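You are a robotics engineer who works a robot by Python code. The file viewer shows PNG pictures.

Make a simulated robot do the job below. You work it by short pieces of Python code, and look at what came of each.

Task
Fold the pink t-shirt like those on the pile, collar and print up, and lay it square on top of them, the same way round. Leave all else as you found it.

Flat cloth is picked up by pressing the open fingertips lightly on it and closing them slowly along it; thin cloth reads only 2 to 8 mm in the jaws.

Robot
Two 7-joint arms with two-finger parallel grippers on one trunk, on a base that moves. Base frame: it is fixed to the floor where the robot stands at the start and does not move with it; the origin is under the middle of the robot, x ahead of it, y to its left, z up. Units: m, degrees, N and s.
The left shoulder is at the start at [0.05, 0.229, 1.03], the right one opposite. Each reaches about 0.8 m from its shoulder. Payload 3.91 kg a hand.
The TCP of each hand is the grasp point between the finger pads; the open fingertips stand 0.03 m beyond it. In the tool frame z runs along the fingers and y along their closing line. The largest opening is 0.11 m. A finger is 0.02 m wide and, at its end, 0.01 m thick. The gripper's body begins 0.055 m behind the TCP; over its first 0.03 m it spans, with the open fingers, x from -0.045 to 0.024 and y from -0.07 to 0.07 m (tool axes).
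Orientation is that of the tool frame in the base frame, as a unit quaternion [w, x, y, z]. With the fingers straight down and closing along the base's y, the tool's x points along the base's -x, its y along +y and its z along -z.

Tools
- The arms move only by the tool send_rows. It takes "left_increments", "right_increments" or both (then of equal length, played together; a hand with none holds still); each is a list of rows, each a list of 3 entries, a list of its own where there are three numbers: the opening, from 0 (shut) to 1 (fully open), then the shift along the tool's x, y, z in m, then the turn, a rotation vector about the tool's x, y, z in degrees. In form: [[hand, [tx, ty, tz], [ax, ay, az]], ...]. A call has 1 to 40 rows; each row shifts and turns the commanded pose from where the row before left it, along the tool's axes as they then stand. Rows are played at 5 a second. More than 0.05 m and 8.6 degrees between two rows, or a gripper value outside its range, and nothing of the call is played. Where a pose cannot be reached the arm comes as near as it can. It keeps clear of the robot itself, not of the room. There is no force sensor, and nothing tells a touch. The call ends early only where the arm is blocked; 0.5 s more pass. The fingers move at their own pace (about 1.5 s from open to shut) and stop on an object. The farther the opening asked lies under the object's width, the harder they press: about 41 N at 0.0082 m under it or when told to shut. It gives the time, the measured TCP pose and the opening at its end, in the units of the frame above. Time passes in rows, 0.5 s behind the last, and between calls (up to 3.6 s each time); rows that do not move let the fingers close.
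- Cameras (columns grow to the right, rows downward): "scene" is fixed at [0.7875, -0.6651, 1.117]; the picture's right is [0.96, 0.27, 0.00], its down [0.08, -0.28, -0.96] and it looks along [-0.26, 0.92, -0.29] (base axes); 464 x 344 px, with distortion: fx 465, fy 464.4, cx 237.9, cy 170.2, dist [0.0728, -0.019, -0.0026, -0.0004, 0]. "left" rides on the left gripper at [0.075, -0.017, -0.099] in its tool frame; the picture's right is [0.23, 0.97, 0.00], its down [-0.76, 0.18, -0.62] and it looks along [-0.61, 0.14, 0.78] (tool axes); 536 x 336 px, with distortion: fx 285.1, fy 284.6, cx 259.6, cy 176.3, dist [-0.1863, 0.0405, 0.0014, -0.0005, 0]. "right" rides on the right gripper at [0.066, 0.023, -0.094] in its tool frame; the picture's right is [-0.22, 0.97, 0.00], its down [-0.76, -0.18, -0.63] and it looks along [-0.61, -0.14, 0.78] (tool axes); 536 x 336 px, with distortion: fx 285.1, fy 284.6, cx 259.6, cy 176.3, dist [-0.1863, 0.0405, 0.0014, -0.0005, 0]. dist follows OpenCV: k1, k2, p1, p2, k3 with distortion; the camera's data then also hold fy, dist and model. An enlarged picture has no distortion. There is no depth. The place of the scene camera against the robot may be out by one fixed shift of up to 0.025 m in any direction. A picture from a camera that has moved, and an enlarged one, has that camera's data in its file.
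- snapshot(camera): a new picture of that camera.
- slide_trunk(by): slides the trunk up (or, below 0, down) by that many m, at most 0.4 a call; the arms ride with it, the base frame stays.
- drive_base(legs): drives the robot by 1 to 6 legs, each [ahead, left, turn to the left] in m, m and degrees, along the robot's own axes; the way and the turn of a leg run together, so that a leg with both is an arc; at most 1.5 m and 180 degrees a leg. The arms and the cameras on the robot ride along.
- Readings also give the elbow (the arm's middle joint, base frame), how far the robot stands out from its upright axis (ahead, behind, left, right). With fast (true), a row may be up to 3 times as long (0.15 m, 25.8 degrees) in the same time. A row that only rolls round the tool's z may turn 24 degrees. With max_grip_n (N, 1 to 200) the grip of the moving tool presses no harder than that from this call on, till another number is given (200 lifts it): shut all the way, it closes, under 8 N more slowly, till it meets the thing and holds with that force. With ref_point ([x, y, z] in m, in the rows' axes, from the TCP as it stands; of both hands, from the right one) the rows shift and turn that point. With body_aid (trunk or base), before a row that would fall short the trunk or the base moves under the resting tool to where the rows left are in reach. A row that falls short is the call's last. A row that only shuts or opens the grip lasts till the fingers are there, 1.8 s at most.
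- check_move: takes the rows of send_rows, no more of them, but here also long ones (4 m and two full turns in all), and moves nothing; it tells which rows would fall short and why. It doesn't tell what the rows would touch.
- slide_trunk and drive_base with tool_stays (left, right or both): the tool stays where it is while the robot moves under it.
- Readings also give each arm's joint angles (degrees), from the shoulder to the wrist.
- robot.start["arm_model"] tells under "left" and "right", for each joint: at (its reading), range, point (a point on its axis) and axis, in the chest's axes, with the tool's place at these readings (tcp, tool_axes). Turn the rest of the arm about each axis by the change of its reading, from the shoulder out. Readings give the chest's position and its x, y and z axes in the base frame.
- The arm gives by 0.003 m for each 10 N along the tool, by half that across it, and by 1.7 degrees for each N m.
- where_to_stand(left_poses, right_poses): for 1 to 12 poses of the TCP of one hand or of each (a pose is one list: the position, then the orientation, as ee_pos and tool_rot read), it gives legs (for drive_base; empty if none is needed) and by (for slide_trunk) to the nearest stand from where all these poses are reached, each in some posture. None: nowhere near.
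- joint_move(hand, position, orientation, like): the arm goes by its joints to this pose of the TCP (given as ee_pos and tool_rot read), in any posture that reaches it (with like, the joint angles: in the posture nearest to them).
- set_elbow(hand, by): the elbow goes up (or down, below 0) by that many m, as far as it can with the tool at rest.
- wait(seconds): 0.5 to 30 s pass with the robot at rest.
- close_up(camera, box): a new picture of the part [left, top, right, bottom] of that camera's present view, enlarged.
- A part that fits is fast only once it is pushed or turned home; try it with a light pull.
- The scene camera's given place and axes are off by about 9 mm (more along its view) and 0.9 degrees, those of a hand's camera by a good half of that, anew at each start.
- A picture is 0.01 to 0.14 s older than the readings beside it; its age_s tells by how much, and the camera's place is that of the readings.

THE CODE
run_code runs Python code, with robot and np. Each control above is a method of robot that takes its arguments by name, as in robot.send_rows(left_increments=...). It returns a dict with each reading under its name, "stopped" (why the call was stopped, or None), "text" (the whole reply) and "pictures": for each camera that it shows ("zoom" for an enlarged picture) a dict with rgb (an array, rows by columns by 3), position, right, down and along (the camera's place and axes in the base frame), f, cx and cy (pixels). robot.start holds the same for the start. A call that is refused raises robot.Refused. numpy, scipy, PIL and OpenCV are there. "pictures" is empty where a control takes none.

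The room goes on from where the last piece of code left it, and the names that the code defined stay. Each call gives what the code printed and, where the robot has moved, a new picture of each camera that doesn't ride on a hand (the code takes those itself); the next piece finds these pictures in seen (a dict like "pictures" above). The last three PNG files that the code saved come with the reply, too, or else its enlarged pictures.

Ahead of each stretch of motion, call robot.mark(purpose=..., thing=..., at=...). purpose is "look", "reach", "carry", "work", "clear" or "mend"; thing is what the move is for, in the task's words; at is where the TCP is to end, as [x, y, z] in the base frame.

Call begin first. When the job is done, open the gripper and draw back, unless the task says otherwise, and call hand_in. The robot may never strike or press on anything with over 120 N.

Request:
begin()

```text
The code runs in /workdir/runs/start0.
t: 0.0
left_ee_pos: [0.5207, 0.2063, 0.9622]
left_tool_rot: [0.0, 0.001, 1.0, 0.0]
left_width: 0.1099
left_joint angles: [87.6, 34.2, -63.2, 81.9, 84.1, -114.9, 45.9]
left_elbow: [0.3159, 0.389, 1.0281]
right_ee_pos: [0.3941, -0.1414, 1.0181]
right_tool_rot: [-0.003, 0.001, 1.0, -0.002]
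right_width: 0.1099
right_joint angles: [98.3, 36.0, -66.3, 106.2, -74.0, 115.4, -104.6]
right_elbow: [0.308, -0.396, 1.0759]
trunk travel left (down, up): [-0.25, 0.253]
robot x, y, heading: [-0.0007, 0.0018, 0.2]
stands out: [0.57, 0.3, 0.46, 0.46]
chest position: [-0.0001, 0.0, 1.03]
chest axes: [[1.0, 0.0, 0.0], [0.0, 1.0, 0.0], [0.0, 0.0, 1.0]]
at 0 s; pictures: scene
```

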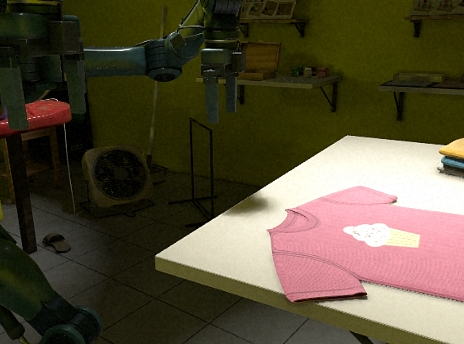

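```python
from PIL import Image
import json
print({k:(v if k not in('pictures',) else list(v.keys())) for k,v in robot.start.items()})
for c in ['left','right']:
    r=robot.snapshot(camera=c)
    print(r['text'])
    p=r['pictures'][c]
    print({k:v for k,v in p.items() if k!='rgb'})
    Image.fromarray(p['rgb']).resize((1072,672),Image.LANCZOS).save(f'{c}0.png')
p=robot.start['pictures']['scene']
print({k:v for k,v in p.items() if k!='rgb'})
Image.fromarray(p['rgb']).resize((464*3,344*3),Image.LANCZOS).save('scene0.png')
```

```text
{'stopped': None, 'text': 't: 0.0\nleft_ee_pos: [0.5207, 0.2063, 0.9622]\nleft_tool_rot: [0.0, 0.001, 1.0, 0.0]\nleft_width: 0.1099\nleft_joint angles: [87.6, 34.2, -63.2, 81.9, 84.1, -114.9, 45.9]\nleft_elbow: [0.3159, 0.389, 1.0281]\nright_ee_pos: [0.3941, -0.1414, 1.0181]\nright_tool_rot: [-0.003, 0.001, 1.0, -0.002]\nright_width: 0.1099\nright_joint angles: [98.3, 36.0, -66.3, 106.2, -74.0, 115.4, -104.6]\nright_elbow: [0.308, -0.396, 1.0759]\ntrunk travel left (down, up): [-0.25, 0.253]\nrobot x, y, heading: [-0.0007, 0.0018, 0.2]\nstands out: [0.57, 0.3, 0.46, 0.46]\nchest position: [-0.0001, 0.0, 1.03]\nchest axes: [[1.0, 0.0, 0.0], [0.0, 1.0, 0.0], [0.0, 0.0, 1.0]]', 't': 0.0, 'left_ee_pos': [0.5207, 0.2063, 0.9622], 'left_tool_rot': [0.0, 0.001, 1.0, 0.0], 'left_width': 0.1099, 'left_joint angles': [87.6, 34.2, -63.2, 81.9, 84.1, -114.9, 45.9], 'left_elbow': [0.3159, 0.389, 1.0281], 'right_ee_pos': [0.3941, -0.1414, 1.0181], 'right_tool_rot': [-0.003, 0.001, 1.0, -0.002], 'right_width': 0.1099, 'right_joint angles': [98.3, 36.0, -66.3, 106.2, -74.0, 115.4, -104.6], 'right_elbow': [0.308, -0.396, 1.0759], 'trunk travel left (down, up)': [-0.25, 0.253], 'robot x, y, heading': [-0.0007, 0.0018, 0.2], 'stands out': [0.57, 0.3, 0.46,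 0.46], 'chest position': [-0.0001, 0.0, 1.03], 'chest axes': [[1.0, 0.0, 0.0], [0.0, 1.0, 0.0], [0.0, 0.0, 1.0]], 'pictures': ['scene', 'right', 'left'], 'arm_model': {'left': {'at': [87.64, 34.23, -63.22, 81.93, 84.1, -114.85, 45.86], 'range': [[-66.0, 170.0], [-23.0, 147.0], [-147.0, 147.0], [2.0, 144.0], [-164.0, 164.0], [-115.0, 115.0], [-172.0, 172.0]], 'point': [[0.05, 0.1646, 0.0], [0.05, 0.229, 0.0], [0.1268, 0.2813, -0.0032], [0.3165, 0.3886, -0.002], [0.392, 0.3393, 0.0365], [0.5207, 0.2063, 0.1223], [0.5207, 0.2063, 0.0673]], 'axis': [[0.0, -1.0, 0.0], [0.0411, 0.0, 0.9992], [-0.826, -0.5626, 0.034], [0.2165, -0.3725, -0.9024], [-0.6312, 0.6518, -0.4205], [-0.7186, -0.6954, 0.0007], [0.0004, 0.0006, 1.0]], 'slides': [False, False, False, False, False, False, False], 'tcp': [0.5207, 0.2062, -0.0677], 'tool_axes': [[-1.0, 0.0014, 0.0004], [0.0014, 1.0, -0.0006], [-0.0004, -0.0006, -1.0]]}, 'right': {'at': [98.31, 35.97, -66.27, 106.23, -73.98, 115.4, -104.61], 'range': [[-66.0, 170.0], [-23.0, 147.0], [-147.0, 147.0], [2.0, 144.0], [-164.0, 164.0], [-115.0, 115.0], [-172.0, 172.0]], 'point': [[0.05, -0.1646, 0.0], [0.05, -0.229, 0.0], [0.1245, -0.2836, 0.0109], [0.3077, -0.3963, 0.0458], [0.348, -0.3193, 0.0914], [0.3951, -0.1407, 0.178], [0.3948, -0.1409, 0.123]], 'axis': [[0.0, -1.0, 0.0], [0.1445, 0.0, -0.9895], [0.8008, -0.5873, 0.117], [-0.3662, -0.3257, 0.8717], [0.2312, 0.8755, 0.4243], [-0.9674, 0.2532, 0.0047], [-0.0058, -0.0037, -1.0]], 'slides': [False, False, False, False, False, False, False], 'tcp': [0.394, -0.1414, -0.012], 'tool_axes': [[-1.0, 0.001, 0.0058], [0.001, 1.0, -0.0037], [-0.0058, -0.0037, -1.0]]}}}
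taken
{'position': array([0.446 , 0.1891, 1.0611]), 'right': array([-2.269e-01,  9.739e-01, -9.000e-04]), 'down': array([0.7621, 0.1781, 0.6225]), 'along': array([ 0.6064,  0.1405, -0.7826]), 'f': 285.1, 'cx': 259.6, 'cy': 176.3, 'fy': 284.6, 'dist': array([-0.1863,  0.0405,  0.0014, -0.0005,  0.    ]), 'model': 'radial', 'age_s': 0.031}
taken
{'position': array([ 0.3279, -0.1185,  1.1124]), 'right': array([ 0.225 ,  0.9743, -0.0014]), 'down': array([ 0.7626, -0.1751,  0.6227]), 'along': array([ 0.6065, -0.1412, -0.7825]), 'f': 285.1, 'cx': 259.6, 'cy': 176.3, 'fy': 284.6, 'dist': array([-0.1863,  0.0405,  0.0014, -0.0005,  0.    ]), 'model': 'radial', 'age_s': 0.025}
{'position': array([ 0.7875, -0.6651,  1.117 ]), 'right': array([0.9637, 0.2671, 0.    ]), 'down': array([ 0.0772, -0.2785, -0.9573]), 'along': array([-0.2557,  0.9225, -0.289 ]), 'f': 465.0, 'cx': 237.9, 'cy': 170.2, 'fy': 464.4, 'dist': array([ 0.0728, -0.019 , -0.0026, -0.0004,  0.    ]), 'model': 'radial', 'age_s': 0.042}
at 0 s; pictures: left0.png, right0.png, scene0.png
```

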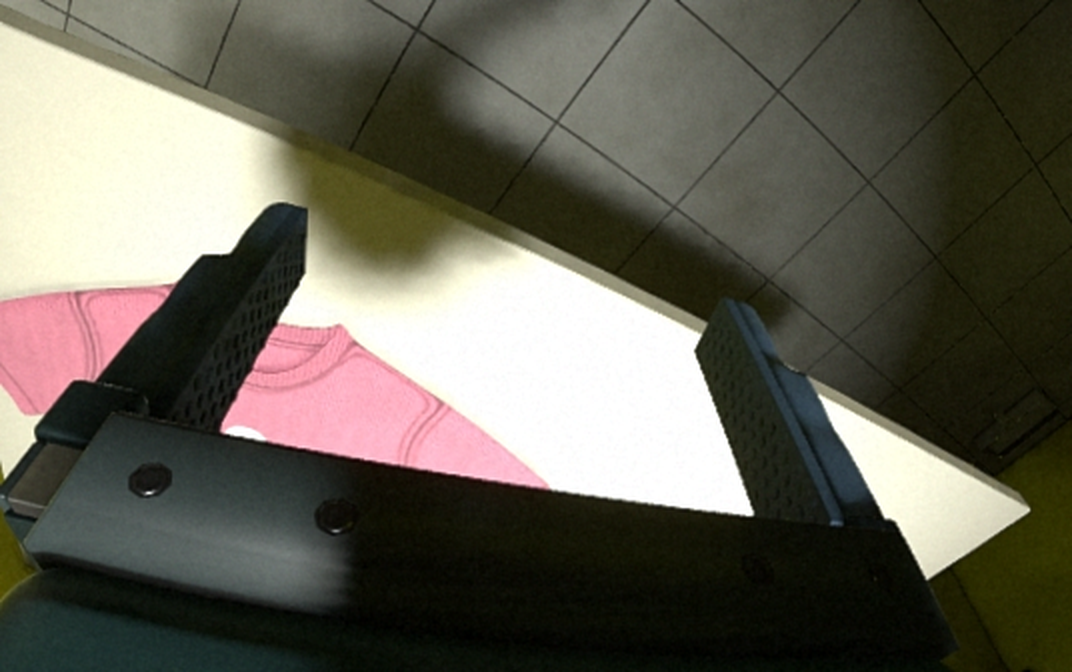

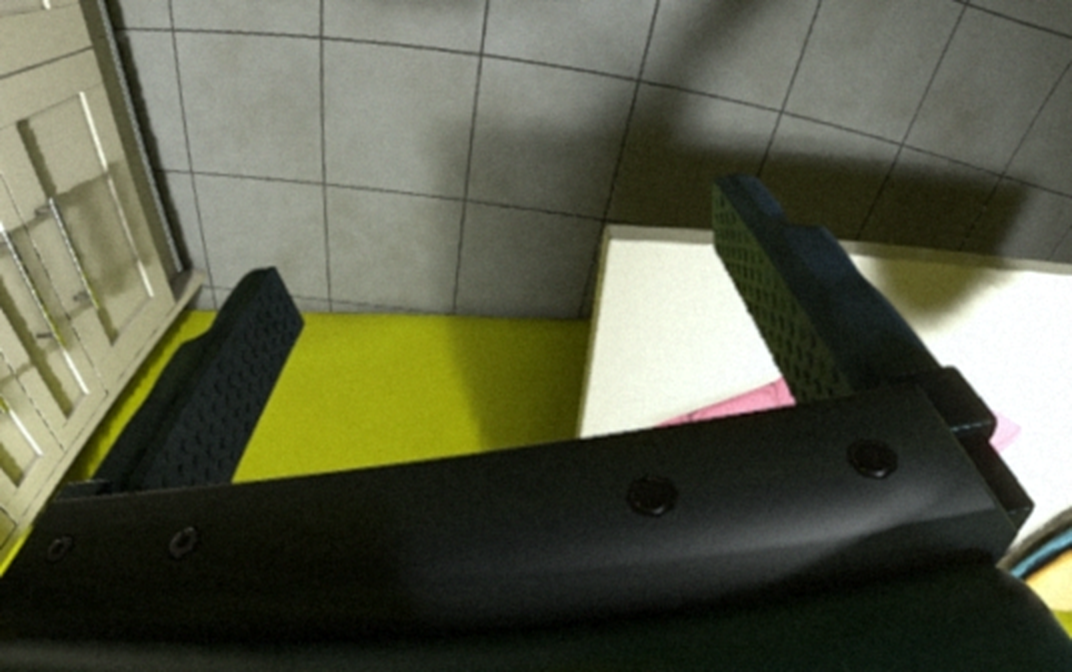

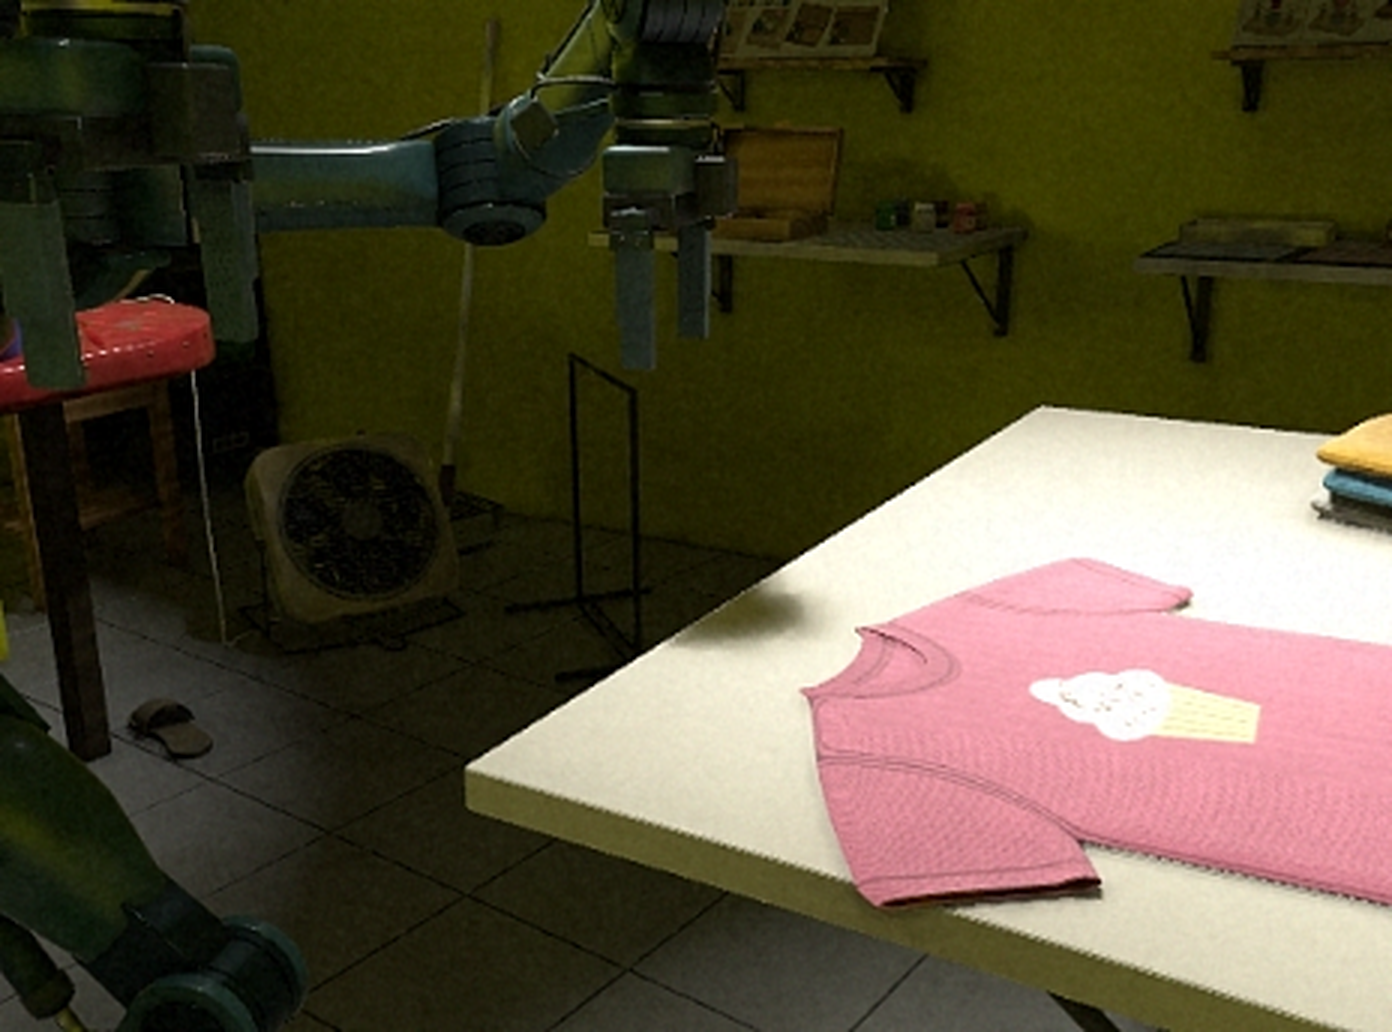

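```python
import cv2
from scipy.spatial.transform import Rotation as Rot
np.set_printoptions(precision=4,suppress=True)
def K(p): return np.array([[p['f'],0,p['cx']],[0,p.get('fy',p['f']),p['cy']],[0,0,1.]])
def D(p): return np.array(p.get('dist',np.zeros(5)),float) if p.get('dist',None) is not None else np.zeros(5)
def Rm(p): return np.array([p['right'],p['down'],p['along']],float)
def ray(p,uv):
    n=cv2.undistortPointsIter(np.array([[uv]],float),K(p),D(p),None,None,(cv2.TERM_CRITERIA_COUNT|cv2.TERM_CRITERIA_EPS,100,1e-9))[0,0]
    d=Rm(p).T@np.array([n[0],n[1],1]); return np.array(p['position'],float),d/np.linalg.norm(d)
def onz(p,uv,z):
    o,d=ray(p,uv); return o+d*(z-o[2])/d[2]
def tri(obs):
    A=np.zeros((3,3));b=np.zeros(3)
    for p,uv in obs:
        o,d=ray(p,uv);M=np.eye(3)-np.outer(d,d);A+=M;b+=M@o
    X=np.linalg.solve(A,b)
    return X,[float(np.linalg.norm(np.cross(X-ray(p,uv)[0],ray(p,uv)[1]))) for p,uv in obs]
def proj(p,X):
    X=np.atleast_2d(X); c=(X-p['position'])@Rm(p).T
    x=c[:,0]/c[:,2];y=c[:,1]/c[:,2];r2=x*x+y*y;k1,k2,p1,p2,k3=D(p)
    f=1+k1*r2+k2*r2**2+k3*r2**3
    u=(x*f+2*p1*x*y+p2*(r2+2*x*x))*p['f']+p['cx'];v=(y*f+p1*(r2+2*y*y)+2*p2*x*y)*p.get('fy',p['f'])+p['cy']
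    bad=(c[:,2]<0.01)|(r2>3)
    u[bad]=-1e4;v[bad]=-1e4
    return np.stack([u,v],1)
def top(p,z,x0=0.3,x1=1.6,y0=-0.5,y1=1.1,s=700,grid=0.1):
    # picture up = +x, left = +y
    H=int((x1-x0)*s);W=int((y1-y0)*s)
    xs=x1-np.arange(H)/s;ys=y1-np.arange(W)/s
    X,Y=np.meshgrid(xs,ys,indexing='ij')
    uv=proj(p,np.stack([X.ravel(),Y.ravel(),np.full(X.size,z)],1)).reshape(H,W,2).astype(np.float32)
    im=cv2.remap(p['rgb'],uv[...,0],uv[...,1],cv2.INTER_CUBIC)
    im=np.ascontiguousarray(im)
    if grid:
        ov=im.copy()
        for x in np.arange(np.ceil(x0/grid)*grid,x1,grid):
            r=int(round((x1-x)*s));cv2.line(ov,(0,r),(W,r),(0,120,255),1);cv2.putText(im,f'{x:.2f}',(2,r-2),0,0.45,(255,0,0),1);cv2.putText(ov,f'{x:.2f}',(2,r-2),0,0.45,(255,0,0),1)
        for y in np.arange(np.ceil(y0/grid)*grid,y1,grid):
            c=int(round((y1-y)*s));cv2.line(ov,(c,0),(c,H),(0,120,255),1);cv2.putText(im,f'{y:.2f}',(c+2,12),0,0.45,(255,0,0),1);cv2.putText(ov,f'{y:.2f}',(c+2,12),0,0.45,(255,0,0),1)
        im=cv2.addWeighted(im,0.65,ov,0.35,0)
    return im
def save(im,n,k=1):
    I=Image.fromarray(im)
    if k!=1: I=I.resize((int(I.width*k),int(I.height*k)),Image.LANCZOS)
    I.save(n)
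S0=robot.start['pictures']['scene'];L0=robot.snapshot(camera='left')['pictures']['left'];R0=robot.snapshot(camera='right')['pictures']['right']
def h(u,v,k): return ((u+.5)/k-.5,(v+.5)/k-.5)
print('near right corner',tri([(S0,h(467,768,3)),(R0,h(608,238,2))]))
print('near left corner',tri([(S0,h(1043,405,3)),(L0,h(1029,510,2))]))
print('collar left',tri([(S0,h(860,628,3)),(L0,h(341,325,2))]))
```

```text
near right corner (array([ 0.5008, -0.0995,  0.7952]), [0.004010600566853941, 0.004010600566854029])
near left corner (array([0.7331, 0.7689, 0.8012]), [0.008178360649799005, 0.008178360649798983])
collar left (array([0.6569, 0.1317, 0.7978]), [0.0030952157261515817, 0.0030952157261514438])
at 0 s; pictures: none, as the robot has not moved
```

```python
save(top(S0,0.798),'t1.png');save(top(L0,0.798),'t2.png');save(top(R0,0.798),'t3.png')
for n,uv in dict(slv_r1=(878,907),slv_r2=(1100,882),pit_r=(1080,838),col_r=(802,692),col_l=(860,628),slv_l1=(1080,558),slv_l2=(1192,595),pit_l=(1160,612),sideL=(1390,645),sideR=(1390,905),pile=(1315,512),edgeR=(1240,1030),edgeL=(1330,433)).items():
    print(n,onz(S0,h(*uv,3),0.798))
```

```text
slv_r1 [ 0.7182 -0.1663  0.798 ]
slv_r2 [ 0.8044 -0.1221  0.798 ]
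pit_r [ 0.7955 -0.0875  0.798 ]
col_r [0.6442 0.0326 0.798 ]
col_l [0.6587 0.1364 0.798 ]
slv_l1 [0.7856 0.3119 0.798 ]
slv_l2 [0.8577 0.2533 0.798 ]
pit_l [0.8369 0.2151 0.798 ]
sideL [0.9649 0.1944 0.798 ]
sideR [ 0.9162 -0.1065  0.798 ]
pile [0.9572 0.4755 0.798 ]
edgeR [ 0.8522 -0.207   0.798 ]
edgeL [1.0031 0.7588 0.798 ]
at 0 s; pictures: t1.png, t2.png, t3.png
```

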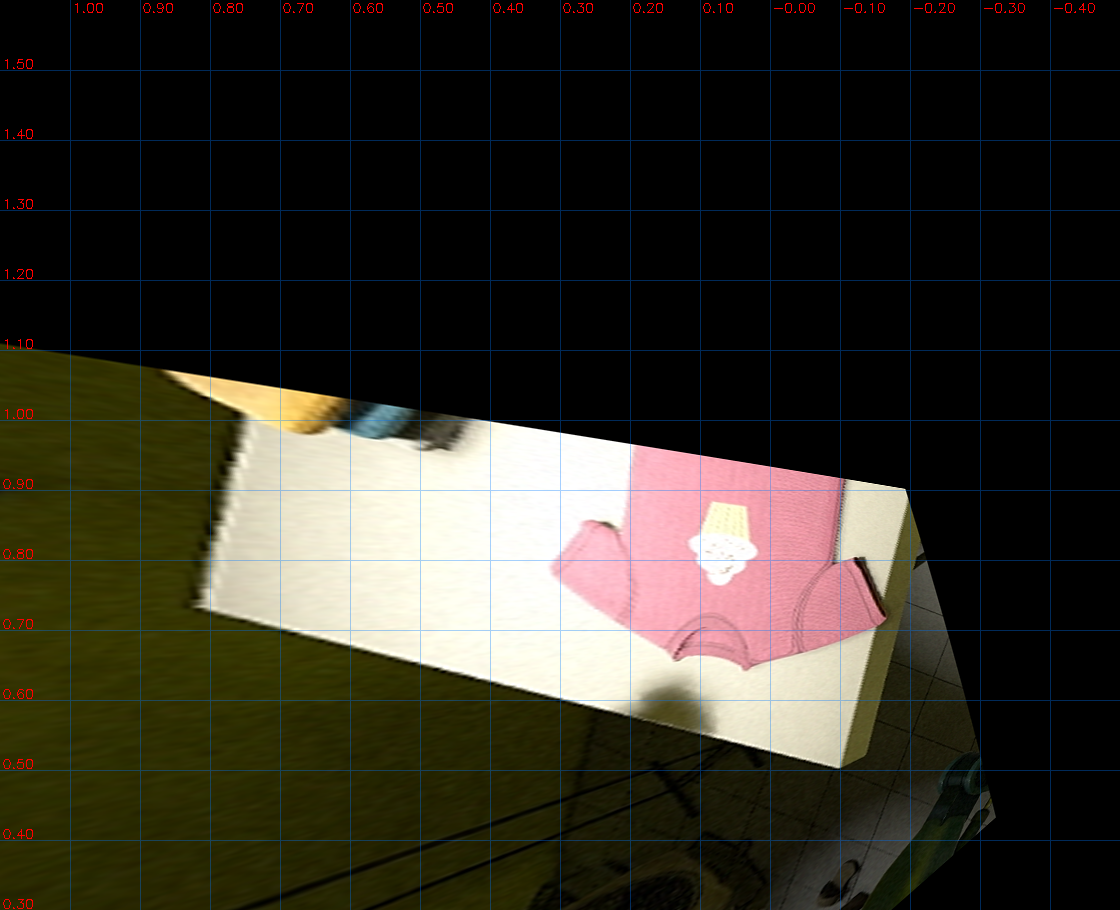

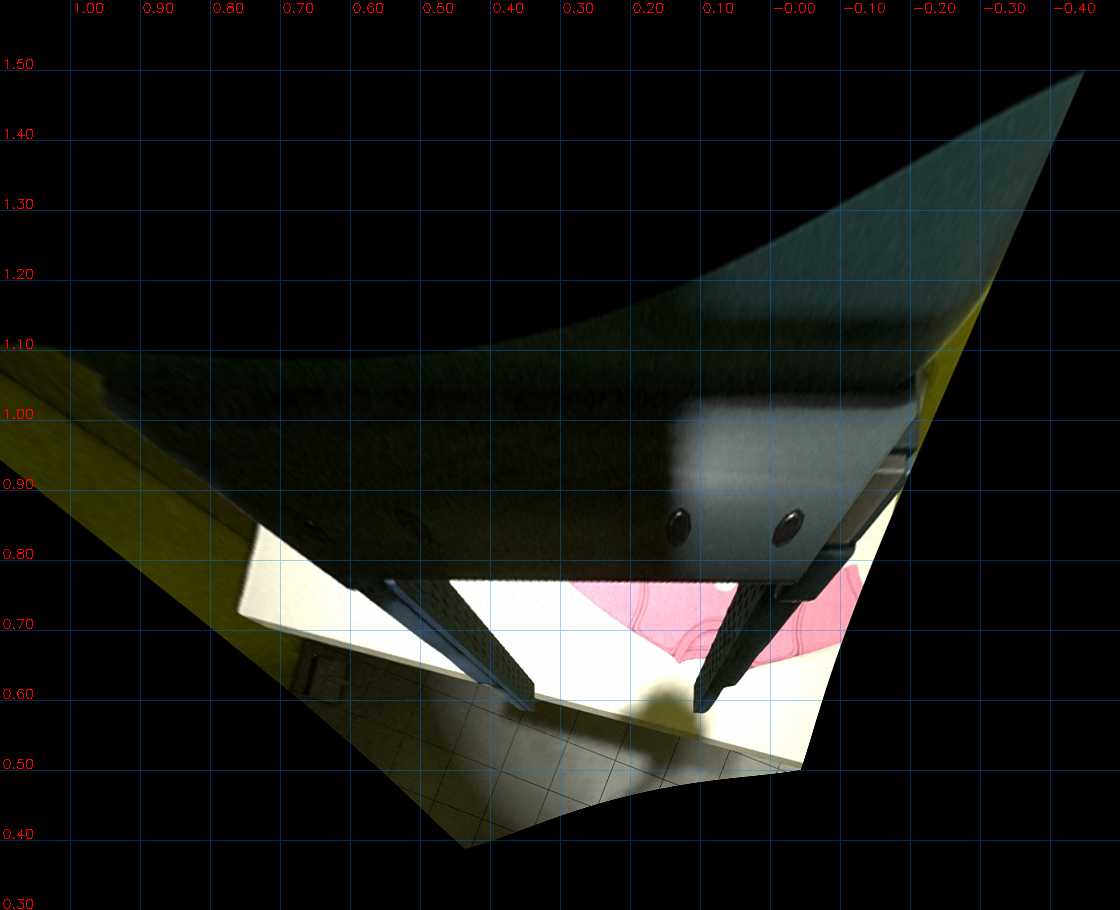

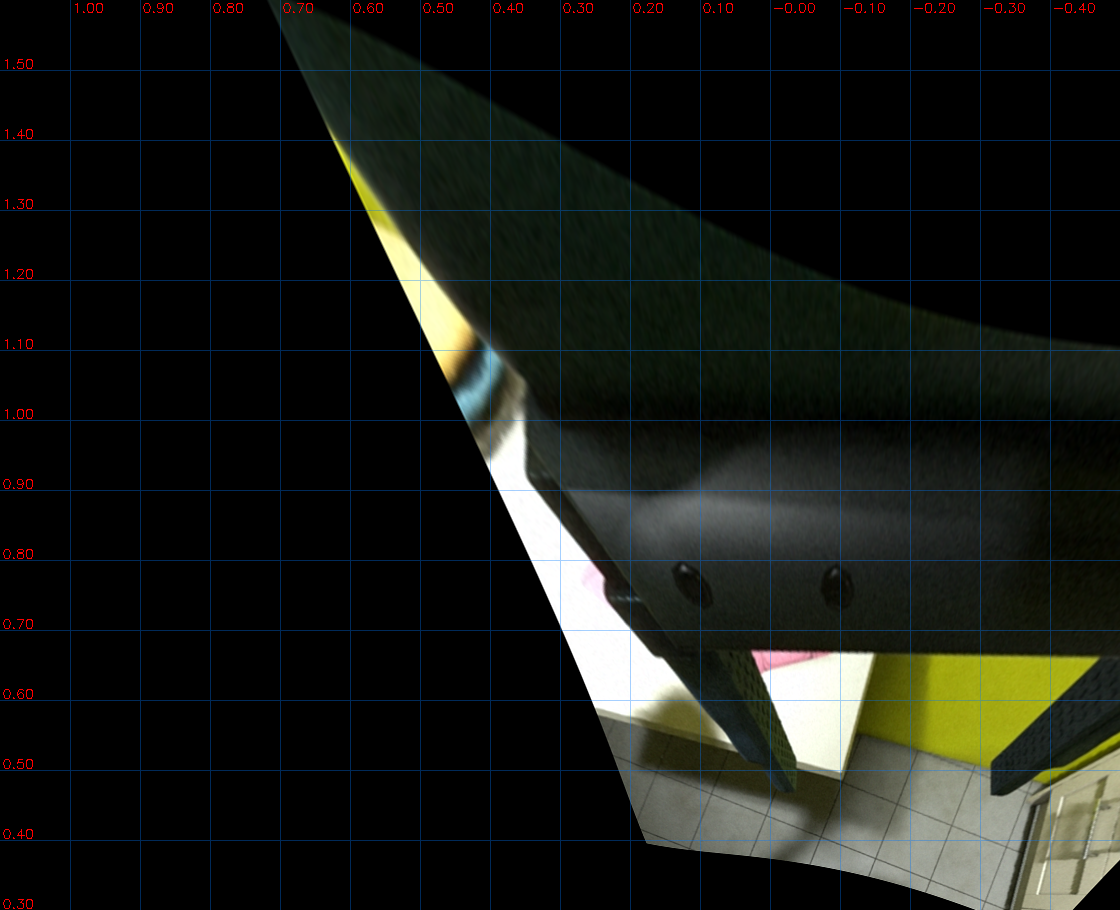

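```python
def gam(im,g=0.5): return (255*(im/255.)**g).astype(np.uint8)
save(gam(S0['rgb'],0.45),'a.png',3)
z=robot.close_up(camera='scene',box=[255,220,385,316])['pictures']['zoom'];print(z['rgb'].shape);save(z['rgb'],'b.png',2)
z=robot.close_up(camera='scene',box=[384,125,464,185])['pictures']['zoom'];save(z['rgb'],'c.png',2)
for uv in [(200,311),(400,315),(585,320),(190,270),(100,0)]:
    print(onz(R0,h(*uv,2),0))
```

```text
(348, 464, 3)
[ 0.8787 -1.0681  0.    ]
[ 1.0125 -0.5716  0.    ]
[ 1.1263 -0.1443  0.    ]
[ 0.7662 -1.0275  0.    ]
[ 0.1723 -0.9018  0.    ]
at 0 s; pictures: a.png, b.png, c.png
```

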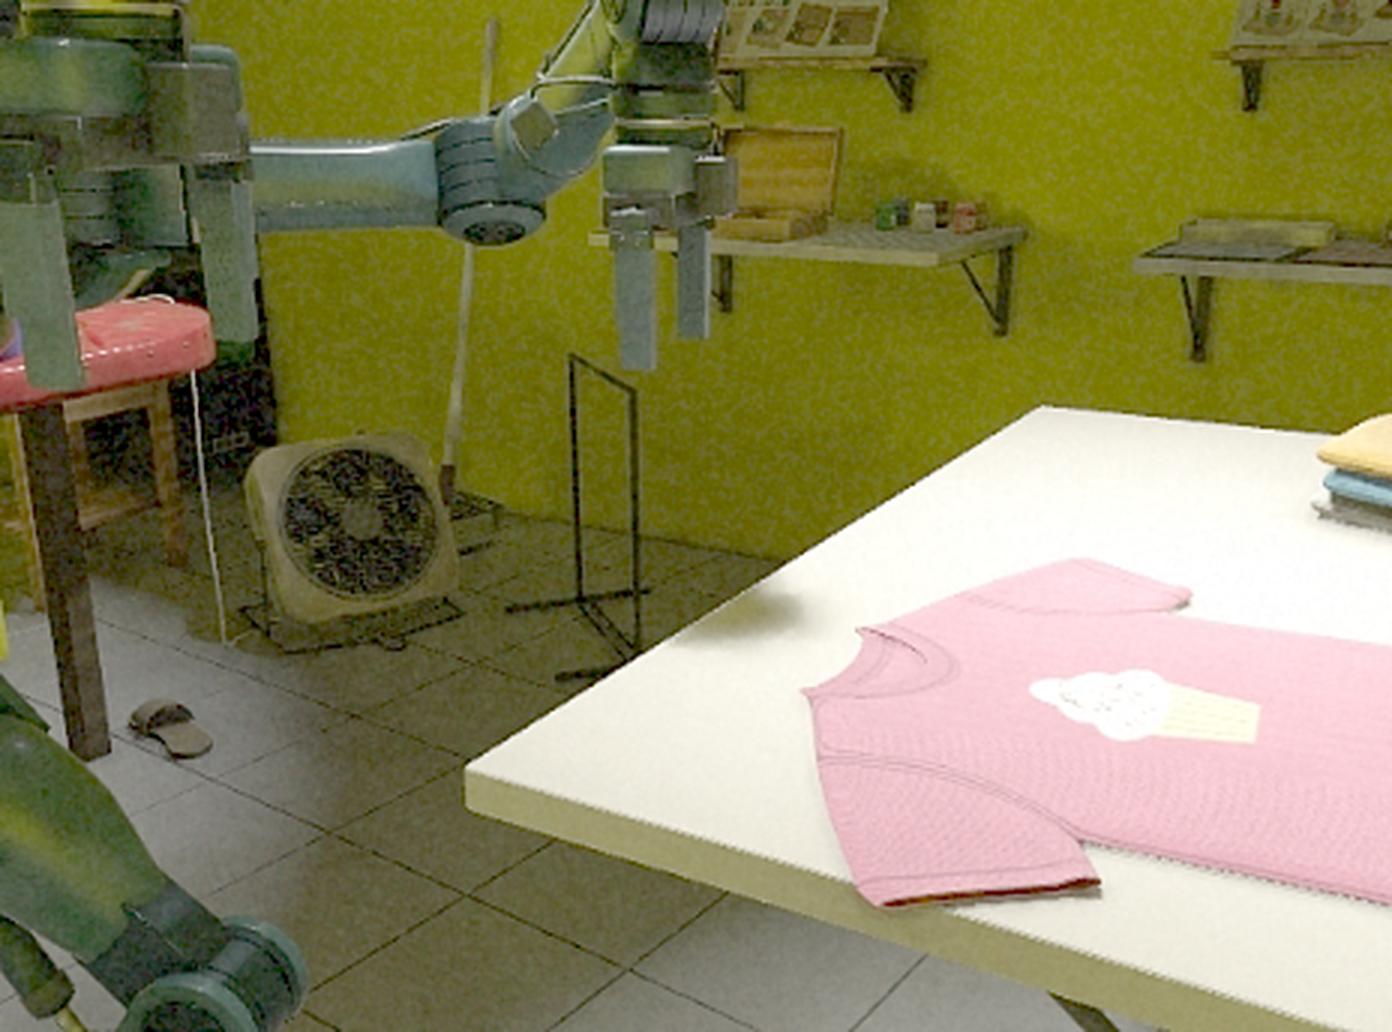

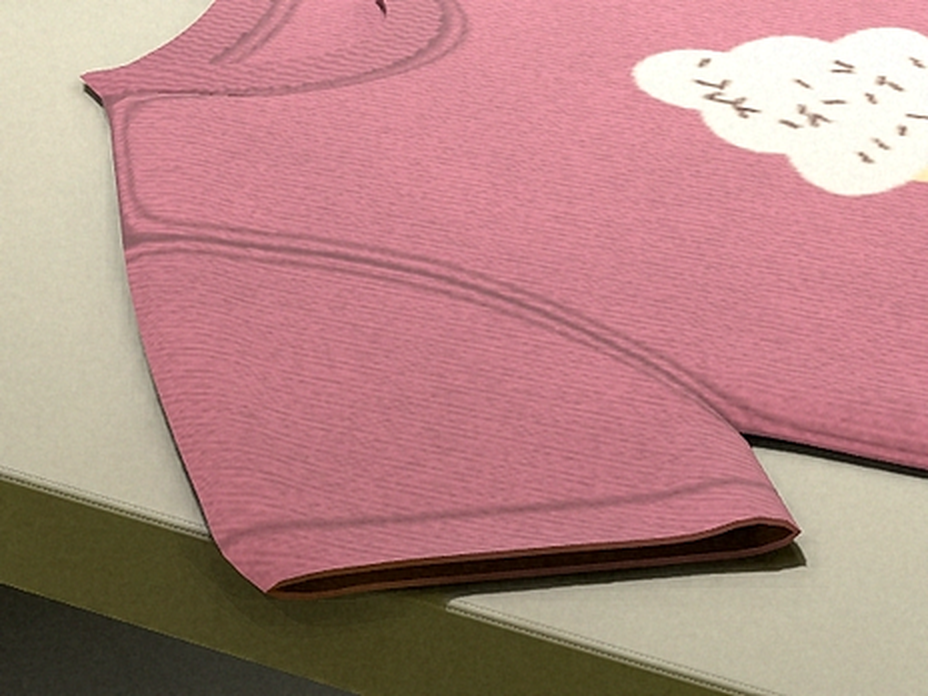

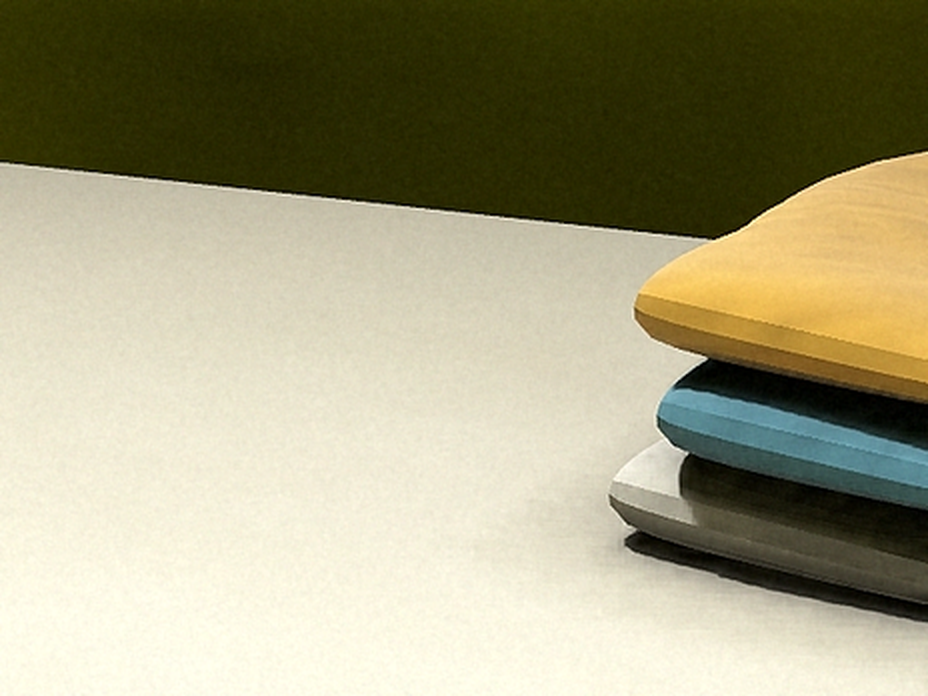

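```python
from scipy.spatial.transform import Slerp
from scipy.optimize import least_squares
AM=robot.start['arm_model']
state=dict(robot.start)
def q2R(q): return Rot.from_quat([q[1],q[2],q[3],q[0]]).as_matrix()
def R2q(R):
    q=Rot.from_matrix(R).as_quat(); return [float(q[3]),float(q[0]),float(q[1]),float(q[2])]
def rv(a,ang):
    a=np.asarray(a,float);a=a/np.linalg.norm(a);Kx=np.array([[0,-a[2],a[1]],[a[2],0,-a[0]],[-a[1],a[0],0]])
    return np.eye(3)+np.sin(ang)*Kx+(1-np.cos(ang))*Kx@Kx
def fk(hand,q,allp=False):
    m=AM[hand];R=np.eye(3);t=np.zeros(3);pts=[]
    for i in range(7):
        p=np.array(m['point'][i]);pts.append(R@p+t)
        Ri=rv(m['axis'][i],np.radians(q[i]-m['at'][i]));ti=p-Ri@p
        t=R@ti+t;R=R@Ri
    P=R@np.array(m['tcp'])+t;Rt=R@np.array(m['tool_axes']).T
    return (P,Rt,np.array(pts)) if allp else (P,Rt)
def ik(hand,P,R,q0,w=0.0005):
    m=AM[hand];lo=np.array(m['range'])[:,0]+1;hi=np.array(m['range'])[:,1]-1
    q0=np.clip(np.array(q0,float),lo+.1,hi-.1)
    def f(q):
        p,r=fk(hand,q)
        return np.concatenate([(p-P)*100,Rot.from_matrix(r.T@R).as_rotvec()*20,(q-q0)*w])
    s=least_squares(f,q0,bounds=(lo,hi),max_nfev=60)
    p,r=fk(hand,s.x)
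    return s.x,np.linalg.norm(p-P),np.degrees(Rot.from_matrix(r.T@R).magnitude())
for hd in ['left','right']:
    P,Rt,pts=fk(hd,AM[hd]['at'],True)
    print(np.linalg.norm(pts[3]-pts[1]),np.linalg.norm(pts[5]-pts[3]),np.linalg.norm(P-pts[5]))
    print(fk(hd,[0,0,0,2,0,0,0],True))
Rdown=np.diag([-1.,1,-1])
def Rz(a): return Rot.from_euler('z',a,degrees=True).as_matrix()
def Ry(a): return Rot.from_euler('y',a,degrees=True).as_matrix()
def Rx(a): return Rot.from_euler('x',a,degrees=True).as_matrix()
def ori(yaw,tilt=0,roll=0): # fingers lean forward (towards yaw direction) by tilt, about the closing line
    return Rz(yaw)@Ry(-tilt)@Rx(roll)@Rdown
print(ori(0,30))
a=np.array([0.5008,-0.0995]);b=np.array([0.7331,0.7689]);d=(b-a);print(np.degrees(np.arctan2(d[1],d[0]))-90,np.linalg.norm(d))
```

```text
0.3106419321340891 0.3006350278992786 0.19000002631578766
(array([ 0.0672,  0.229 , -0.8004]), array([[-0.9994,  0.0001,  0.0349],
       [ 0.0001,  1.    ,  0.    ],
       [-0.0349,  0.    , -0.9994]]), array([[ 0.05  ,  0.1646,  0.    ],
       [ 0.05  ,  0.229 ,  0.    ],
       [ 0.05  ,  0.229 , -0.093 ],
       [ 0.07  ,  0.229 , -0.31  ],
       [ 0.0533,  0.229 , -0.4066],
       [ 0.0605,  0.229 , -0.6105],
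       [ 0.0624,  0.229 , -0.6654]]))
0.31063840715532903 0.30074401074668133 0.19000447363154374
(array([ 0.0669, -0.2289, -0.8005]), array([[-0.9994, -0.0001,  0.0348],
       [-0.0001,  1.    ,  0.    ],
       [-0.0348,  0.    , -0.9994]]), array([[ 0.05  , -0.1646,  0.    ],
       [ 0.05  , -0.229 ,  0.    ],
       [ 0.05  , -0.229 , -0.093 ],
       [ 0.0699, -0.229 , -0.31  ],
       [ 0.0533, -0.2289, -0.4067],
       [ 0.0603, -0.229 , -0.6106],
       [ 0.0622, -0.2289, -0.6656]]))
[[-0.866  0.     0.5  ]
 [ 0.     1.     0.   ]
 [-0.5    0.    -0.866]]
-14.976169232546738 0.8989337294817678
at 0 s; pictures: none, as the robot has not moved
```

```python
cmd={}
def upd(r):
    for k,v in r.items():
        if k not in('pictures','text'): state[k]=v
def meas(hd): return np.array(state[hd+'_ee_pos'],float),q2R(state[hd+'_tool_rot'])
def sync(hd=None):
    for x in ([hd] if hd else ['left','right']):
        P,R=meas(x); cmd[x]=[P,R,cmd[x][2] if x in cmd else 1.0]
sync()
def rows_from(hd,poses):
    P,R,g=cmd[hd];rows=[]
    for P2,R2,g2 in poses:
        rows.append([float(np.clip(g2,0,1)),[float(x) for x in R.T@(np.array(P2)-P)],[float(x) for x in np.degrees(Rot.from_matrix(R.T@R2).as_rotvec())]])
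        P,R=np.array(P2),R2
    return rows
def ease(n):
    s=np.arange(1,n+1)/n
    return 0.5*s+0.5*(0.5-0.5*np.cos(np.pi*s))
def seg(A,B,n,via=None,e=True):
    sl=Slerp([0,1],Rot.from_matrix([A[1],B[1]]));out=[]
    for s in (ease(n) if e else np.arange(1,n+1)/n):
        s=min(s,1.0)
        a,b=np.array(A[0],float),np.array(B[0],float)
        P=a+(b-a)*s if via is None else (1-s)**2*a+2*s*(1-s)*np.array(via)+s*s*b
        out.append([P,sl(s).as_matrix(),A[2]+(B[2]-A[2])*s])
    return out
def nrows(A,B,v=0.03,w=6):
    return int(max(2,np.ceil(np.linalg.norm(np.array(B[0])-A[0])/v),np.ceil(np.degrees(Rot.from_matrix(A[1].T@B[1]).magnitude())/w)))
def args(L=None,Rr=None):
    kw={}
    if L is not None: kw['left_increments']=rows_from('left',L)
    if Rr is not None: kw['right_increments']=rows_from('right',Rr)
    return kw
def check(L=None,Rr=None):
    kw=args(L,Rr)
    for k,v in kw.items(): print(k,len(v),'max step',max(np.linalg.norm(x[1]) for x in v),max(np.linalg.norm(x[2]) for x in v))
    print(robot.check_move(**kw)['text'])
def brief():
    for hd in ['left','right']:
        P,R=meas(hd)
        print(hd,P,'err',P-cmd[hd][0],'ang %.1f'%np.degrees(Rot.from_matrix(R.T@cmd[hd][1]).magnitude()),'w',state[hd+'_width'],state[hd+'_joint angles'],'elbow',state[hd+'_elbow'])
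    print('t',state['t'],'base',state['robot x, y, heading'],'chest',state['chest position'])
def play(L=None,Rr=None,quiet=False,**k):
    r=robot.send_rows(**args(L,Rr),**k);upd(r)
    if L is not None: cmd['left']=list(L[-1])
    if Rr is not None: cmd['right']=list(Rr[-1])
    if r['stopped']: print('STOPPED',r['stopped']);print(r['text'])
    if not quiet: brief()
    return r
def snap(c): return robot.snapshot(camera=c)['pictures'][c]
CAM={}
for hd,p in [('left',L0),('right',R0)]:
    P,R=meas(hd);CAM[hd]=(R.T@(p['position']-P),Rm(p)@R)
def simcam(hd,P,R):
    p=dict(L0 if hd=='left' else R0);p['position']=np.array(P)+R@CAM[hd][0];M=CAM[hd][1]@R.T
    p['right'],p['down'],p['along']=M;return p
pts=np.array([[0.95,0.42,.86],[1.0,0.62,.86],[1.2,0.56,.86],[1.15,0.37,.86],[1.09,0.18,.8],[1.05,-0.12,.8],[0.65,0.08,.8],[0.79,0.31,.8],[0.72,-0.17,.8]])
B=[np.array([0.62,0.25,1.22]),ori(-15,42),1.0]
print(proj(simcam('left',B[0],B[1]),pts))
Lp=seg(cmd['left'],B,10);check(Lp)
```

```text
[[   391.9583     36.9656]
 [   473.1435     68.7548]
 [   411.1558    103.2487]
 [   346.5829     83.9613]
 [   274.7076     42.003 ]
 [   156.0256     27.3605]
 [-10000.     -10000.    ]
 [   350.9618    -66.857 ]
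 [    37.9023   -113.3839]]
left_increments 10 max step 0.03559276992353179 5.656093655902402
every row is in reach
at 0 s; pictures: scene
```

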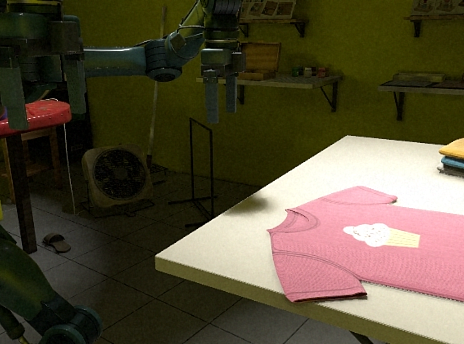

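```python
for P,yw,tl in [([0.60,0.27,1.22],-8,25),([0.62,0.30,1.22],0,22),([0.62,0.27,1.24],-12,22),([0.62,0.27,1.24],-5,28)]:
    B=[np.array(P),ori(yw,tl),1.0]
    print(P,yw,tl);print(np.round(proj(simcam('left',B[0],B[1]),pts)).T)
    check(seg(cmd['left'],B,10))
```

```text
[0.6, 0.27, 1.22] -8 25
[[333. 406. 354. 295. 229. 118. 160. 297.  38.]
 [109. 135. 171. 154. 115.  95. -69.  21. -26.]]
left_increments 10 max step 0.03526734356425794 3.3334534067035717
every row is in reach
[0.62, 0.3, 1.22] 0 22
[[296. 367. 314. 255. 190.  75. 132. 265. -25.]
 [114. 146. 179. 158. 113.  83. -91.  20. -80.]]
left_increments 10 max step 0.03712271007932335 2.799630978405065
left hand would fall short: row 10 (row 10: the arm is stretched; short by 0.019 m and 1.0 degrees; the last pose is in reach with the trunk moved by 0.15 m; with body_aid the robot looks for a place from which the rows are in reach)
[0.62, 0.27, 1.24] -12 22
[[344. 420. 369. 307. 239. 130. 164. 301.  52.]
 [105. 129. 171. 156. 119. 104. -63.  18. -11.]]
left_increments 10 max step 0.03840697241265679 3.177591914486645
left hand would fall short: row 9, 10 (row 9: joint 4 at its end (1 is at the shoulder); short by 0.019 m and 1.0 degrees; the last pose is in reach with the trunk moved by 0.15 m; with body_aid the robot looks for a place from which the rows are in reach)
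[0.62, 0.27, 1.24] -5 28
[[ 330.  402.  347.  288.  223.  109.  158.  297.   16.]
 [  86.  116.  151.  131.   89.   65. -116.   -8.  -81.]]
left_increments 10 max step 0.03840697241265679 3.615880289571207
every row is in reach
at 0 s; pictures: scene
```

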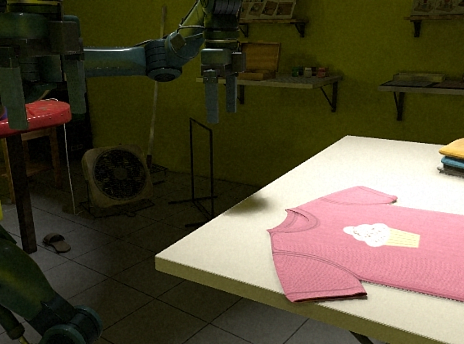

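```python
B=[np.array([0.61,0.27,1.22]),ori(-5,28),1.0]
robot.mark(purpose='look',thing='the pile and the pink t-shirt',at=list(B[0]))
play(seg(cmd['left'],B,10))
L1=snap('left');save(L1['rgb'],'a.png',2)
save(top(L1,0.798,0.5,1.4,-0.3,0.9,900),'b.png')
```

```text
left [0.6098 0.2713 1.22  ] err [-0.0002  0.0013  0.    ] ang 0.1 w 0.1099 [123.4, 21.9, -77.3, 35.5, 83.2, -102.1, 9.3] elbow [0.2939, 0.326, 1.1971]
right [ 0.3941 -0.1412  1.0181] err [0.     0.0002 0.    ] ang 0.0 w 0.1099 [98.2, 36.0, -66.3, 106.3, -74.0, 115.3, -104.6] elbow [0.308, -0.396, 1.0759]
t 2.6 base [-0.0007, 0.0018, 0.2] chest [0.0002, 0.0001, 1.0305]
at 3 s; pictures: scene, a.png, b.png
```

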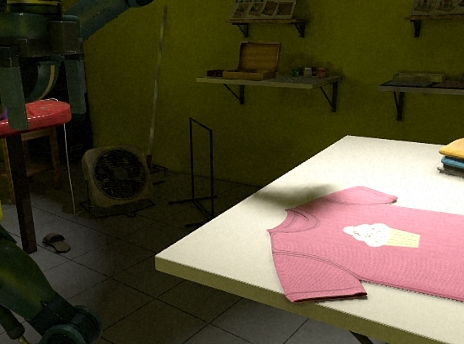

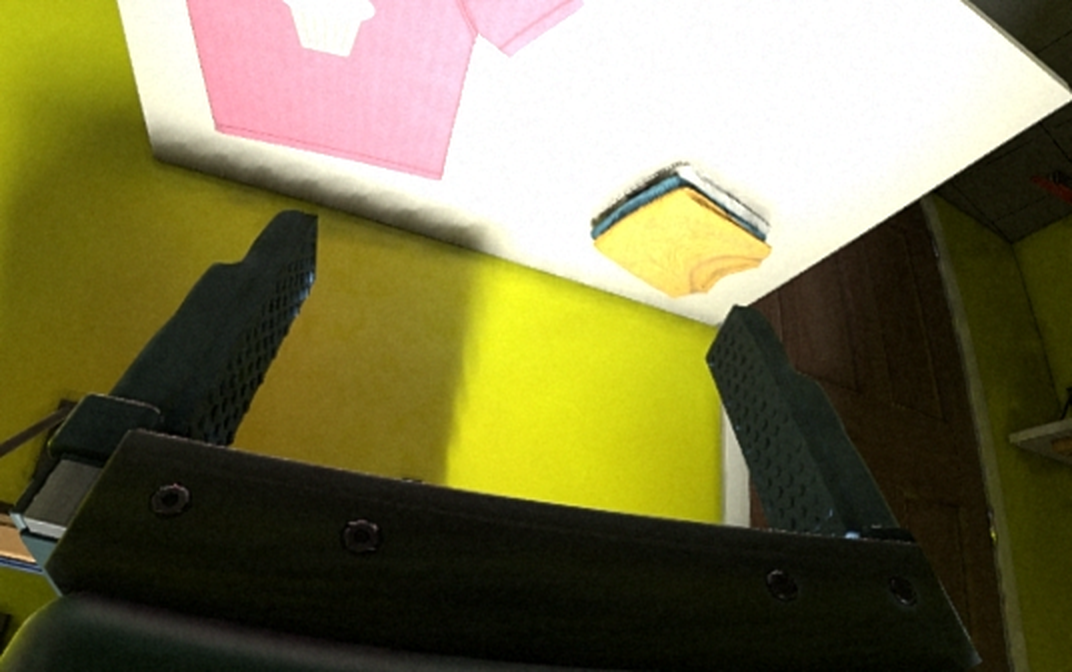

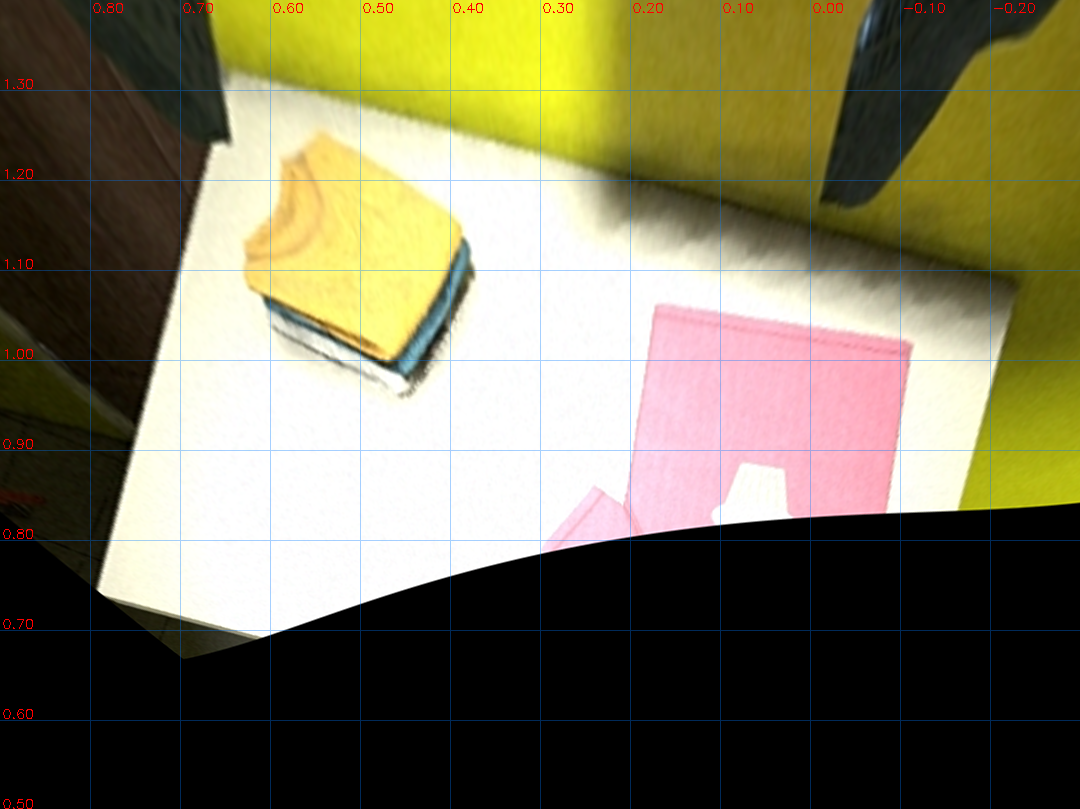

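```python
Z1=robot.close_up(camera='left',box=[280,72,400,156])['pictures']['zoom'];print({k:v for k,v in Z1.items() if k!='rgb'},Z1['rgb'].shape)
save(Z1['rgb'],'a.png',2)
Z2=robot.close_up(camera='left',box=[60,0,300,130])['pictures']['zoom'];save(Z2['rgb'],'c.png',2)
save(top(Z1,0.855,0.88,1.28,0.3,0.7,2200,0.05),'b.png')
```

```text
{'position': array([0.4966, 0.2612, 1.2702]), 'right': array([-0.1122,  0.9876, -0.1091]), 'down': array([0.3941, 0.1451, 0.9076]), 'along': array([ 0.9122,  0.0588, -0.4056]), 'f': 1018.1, 'cx': -40.0, 'cy': 404.7, 'age_s': 0.018} (332, 536, 3)
at 3 s; pictures: a.png, c.png, b.png
```

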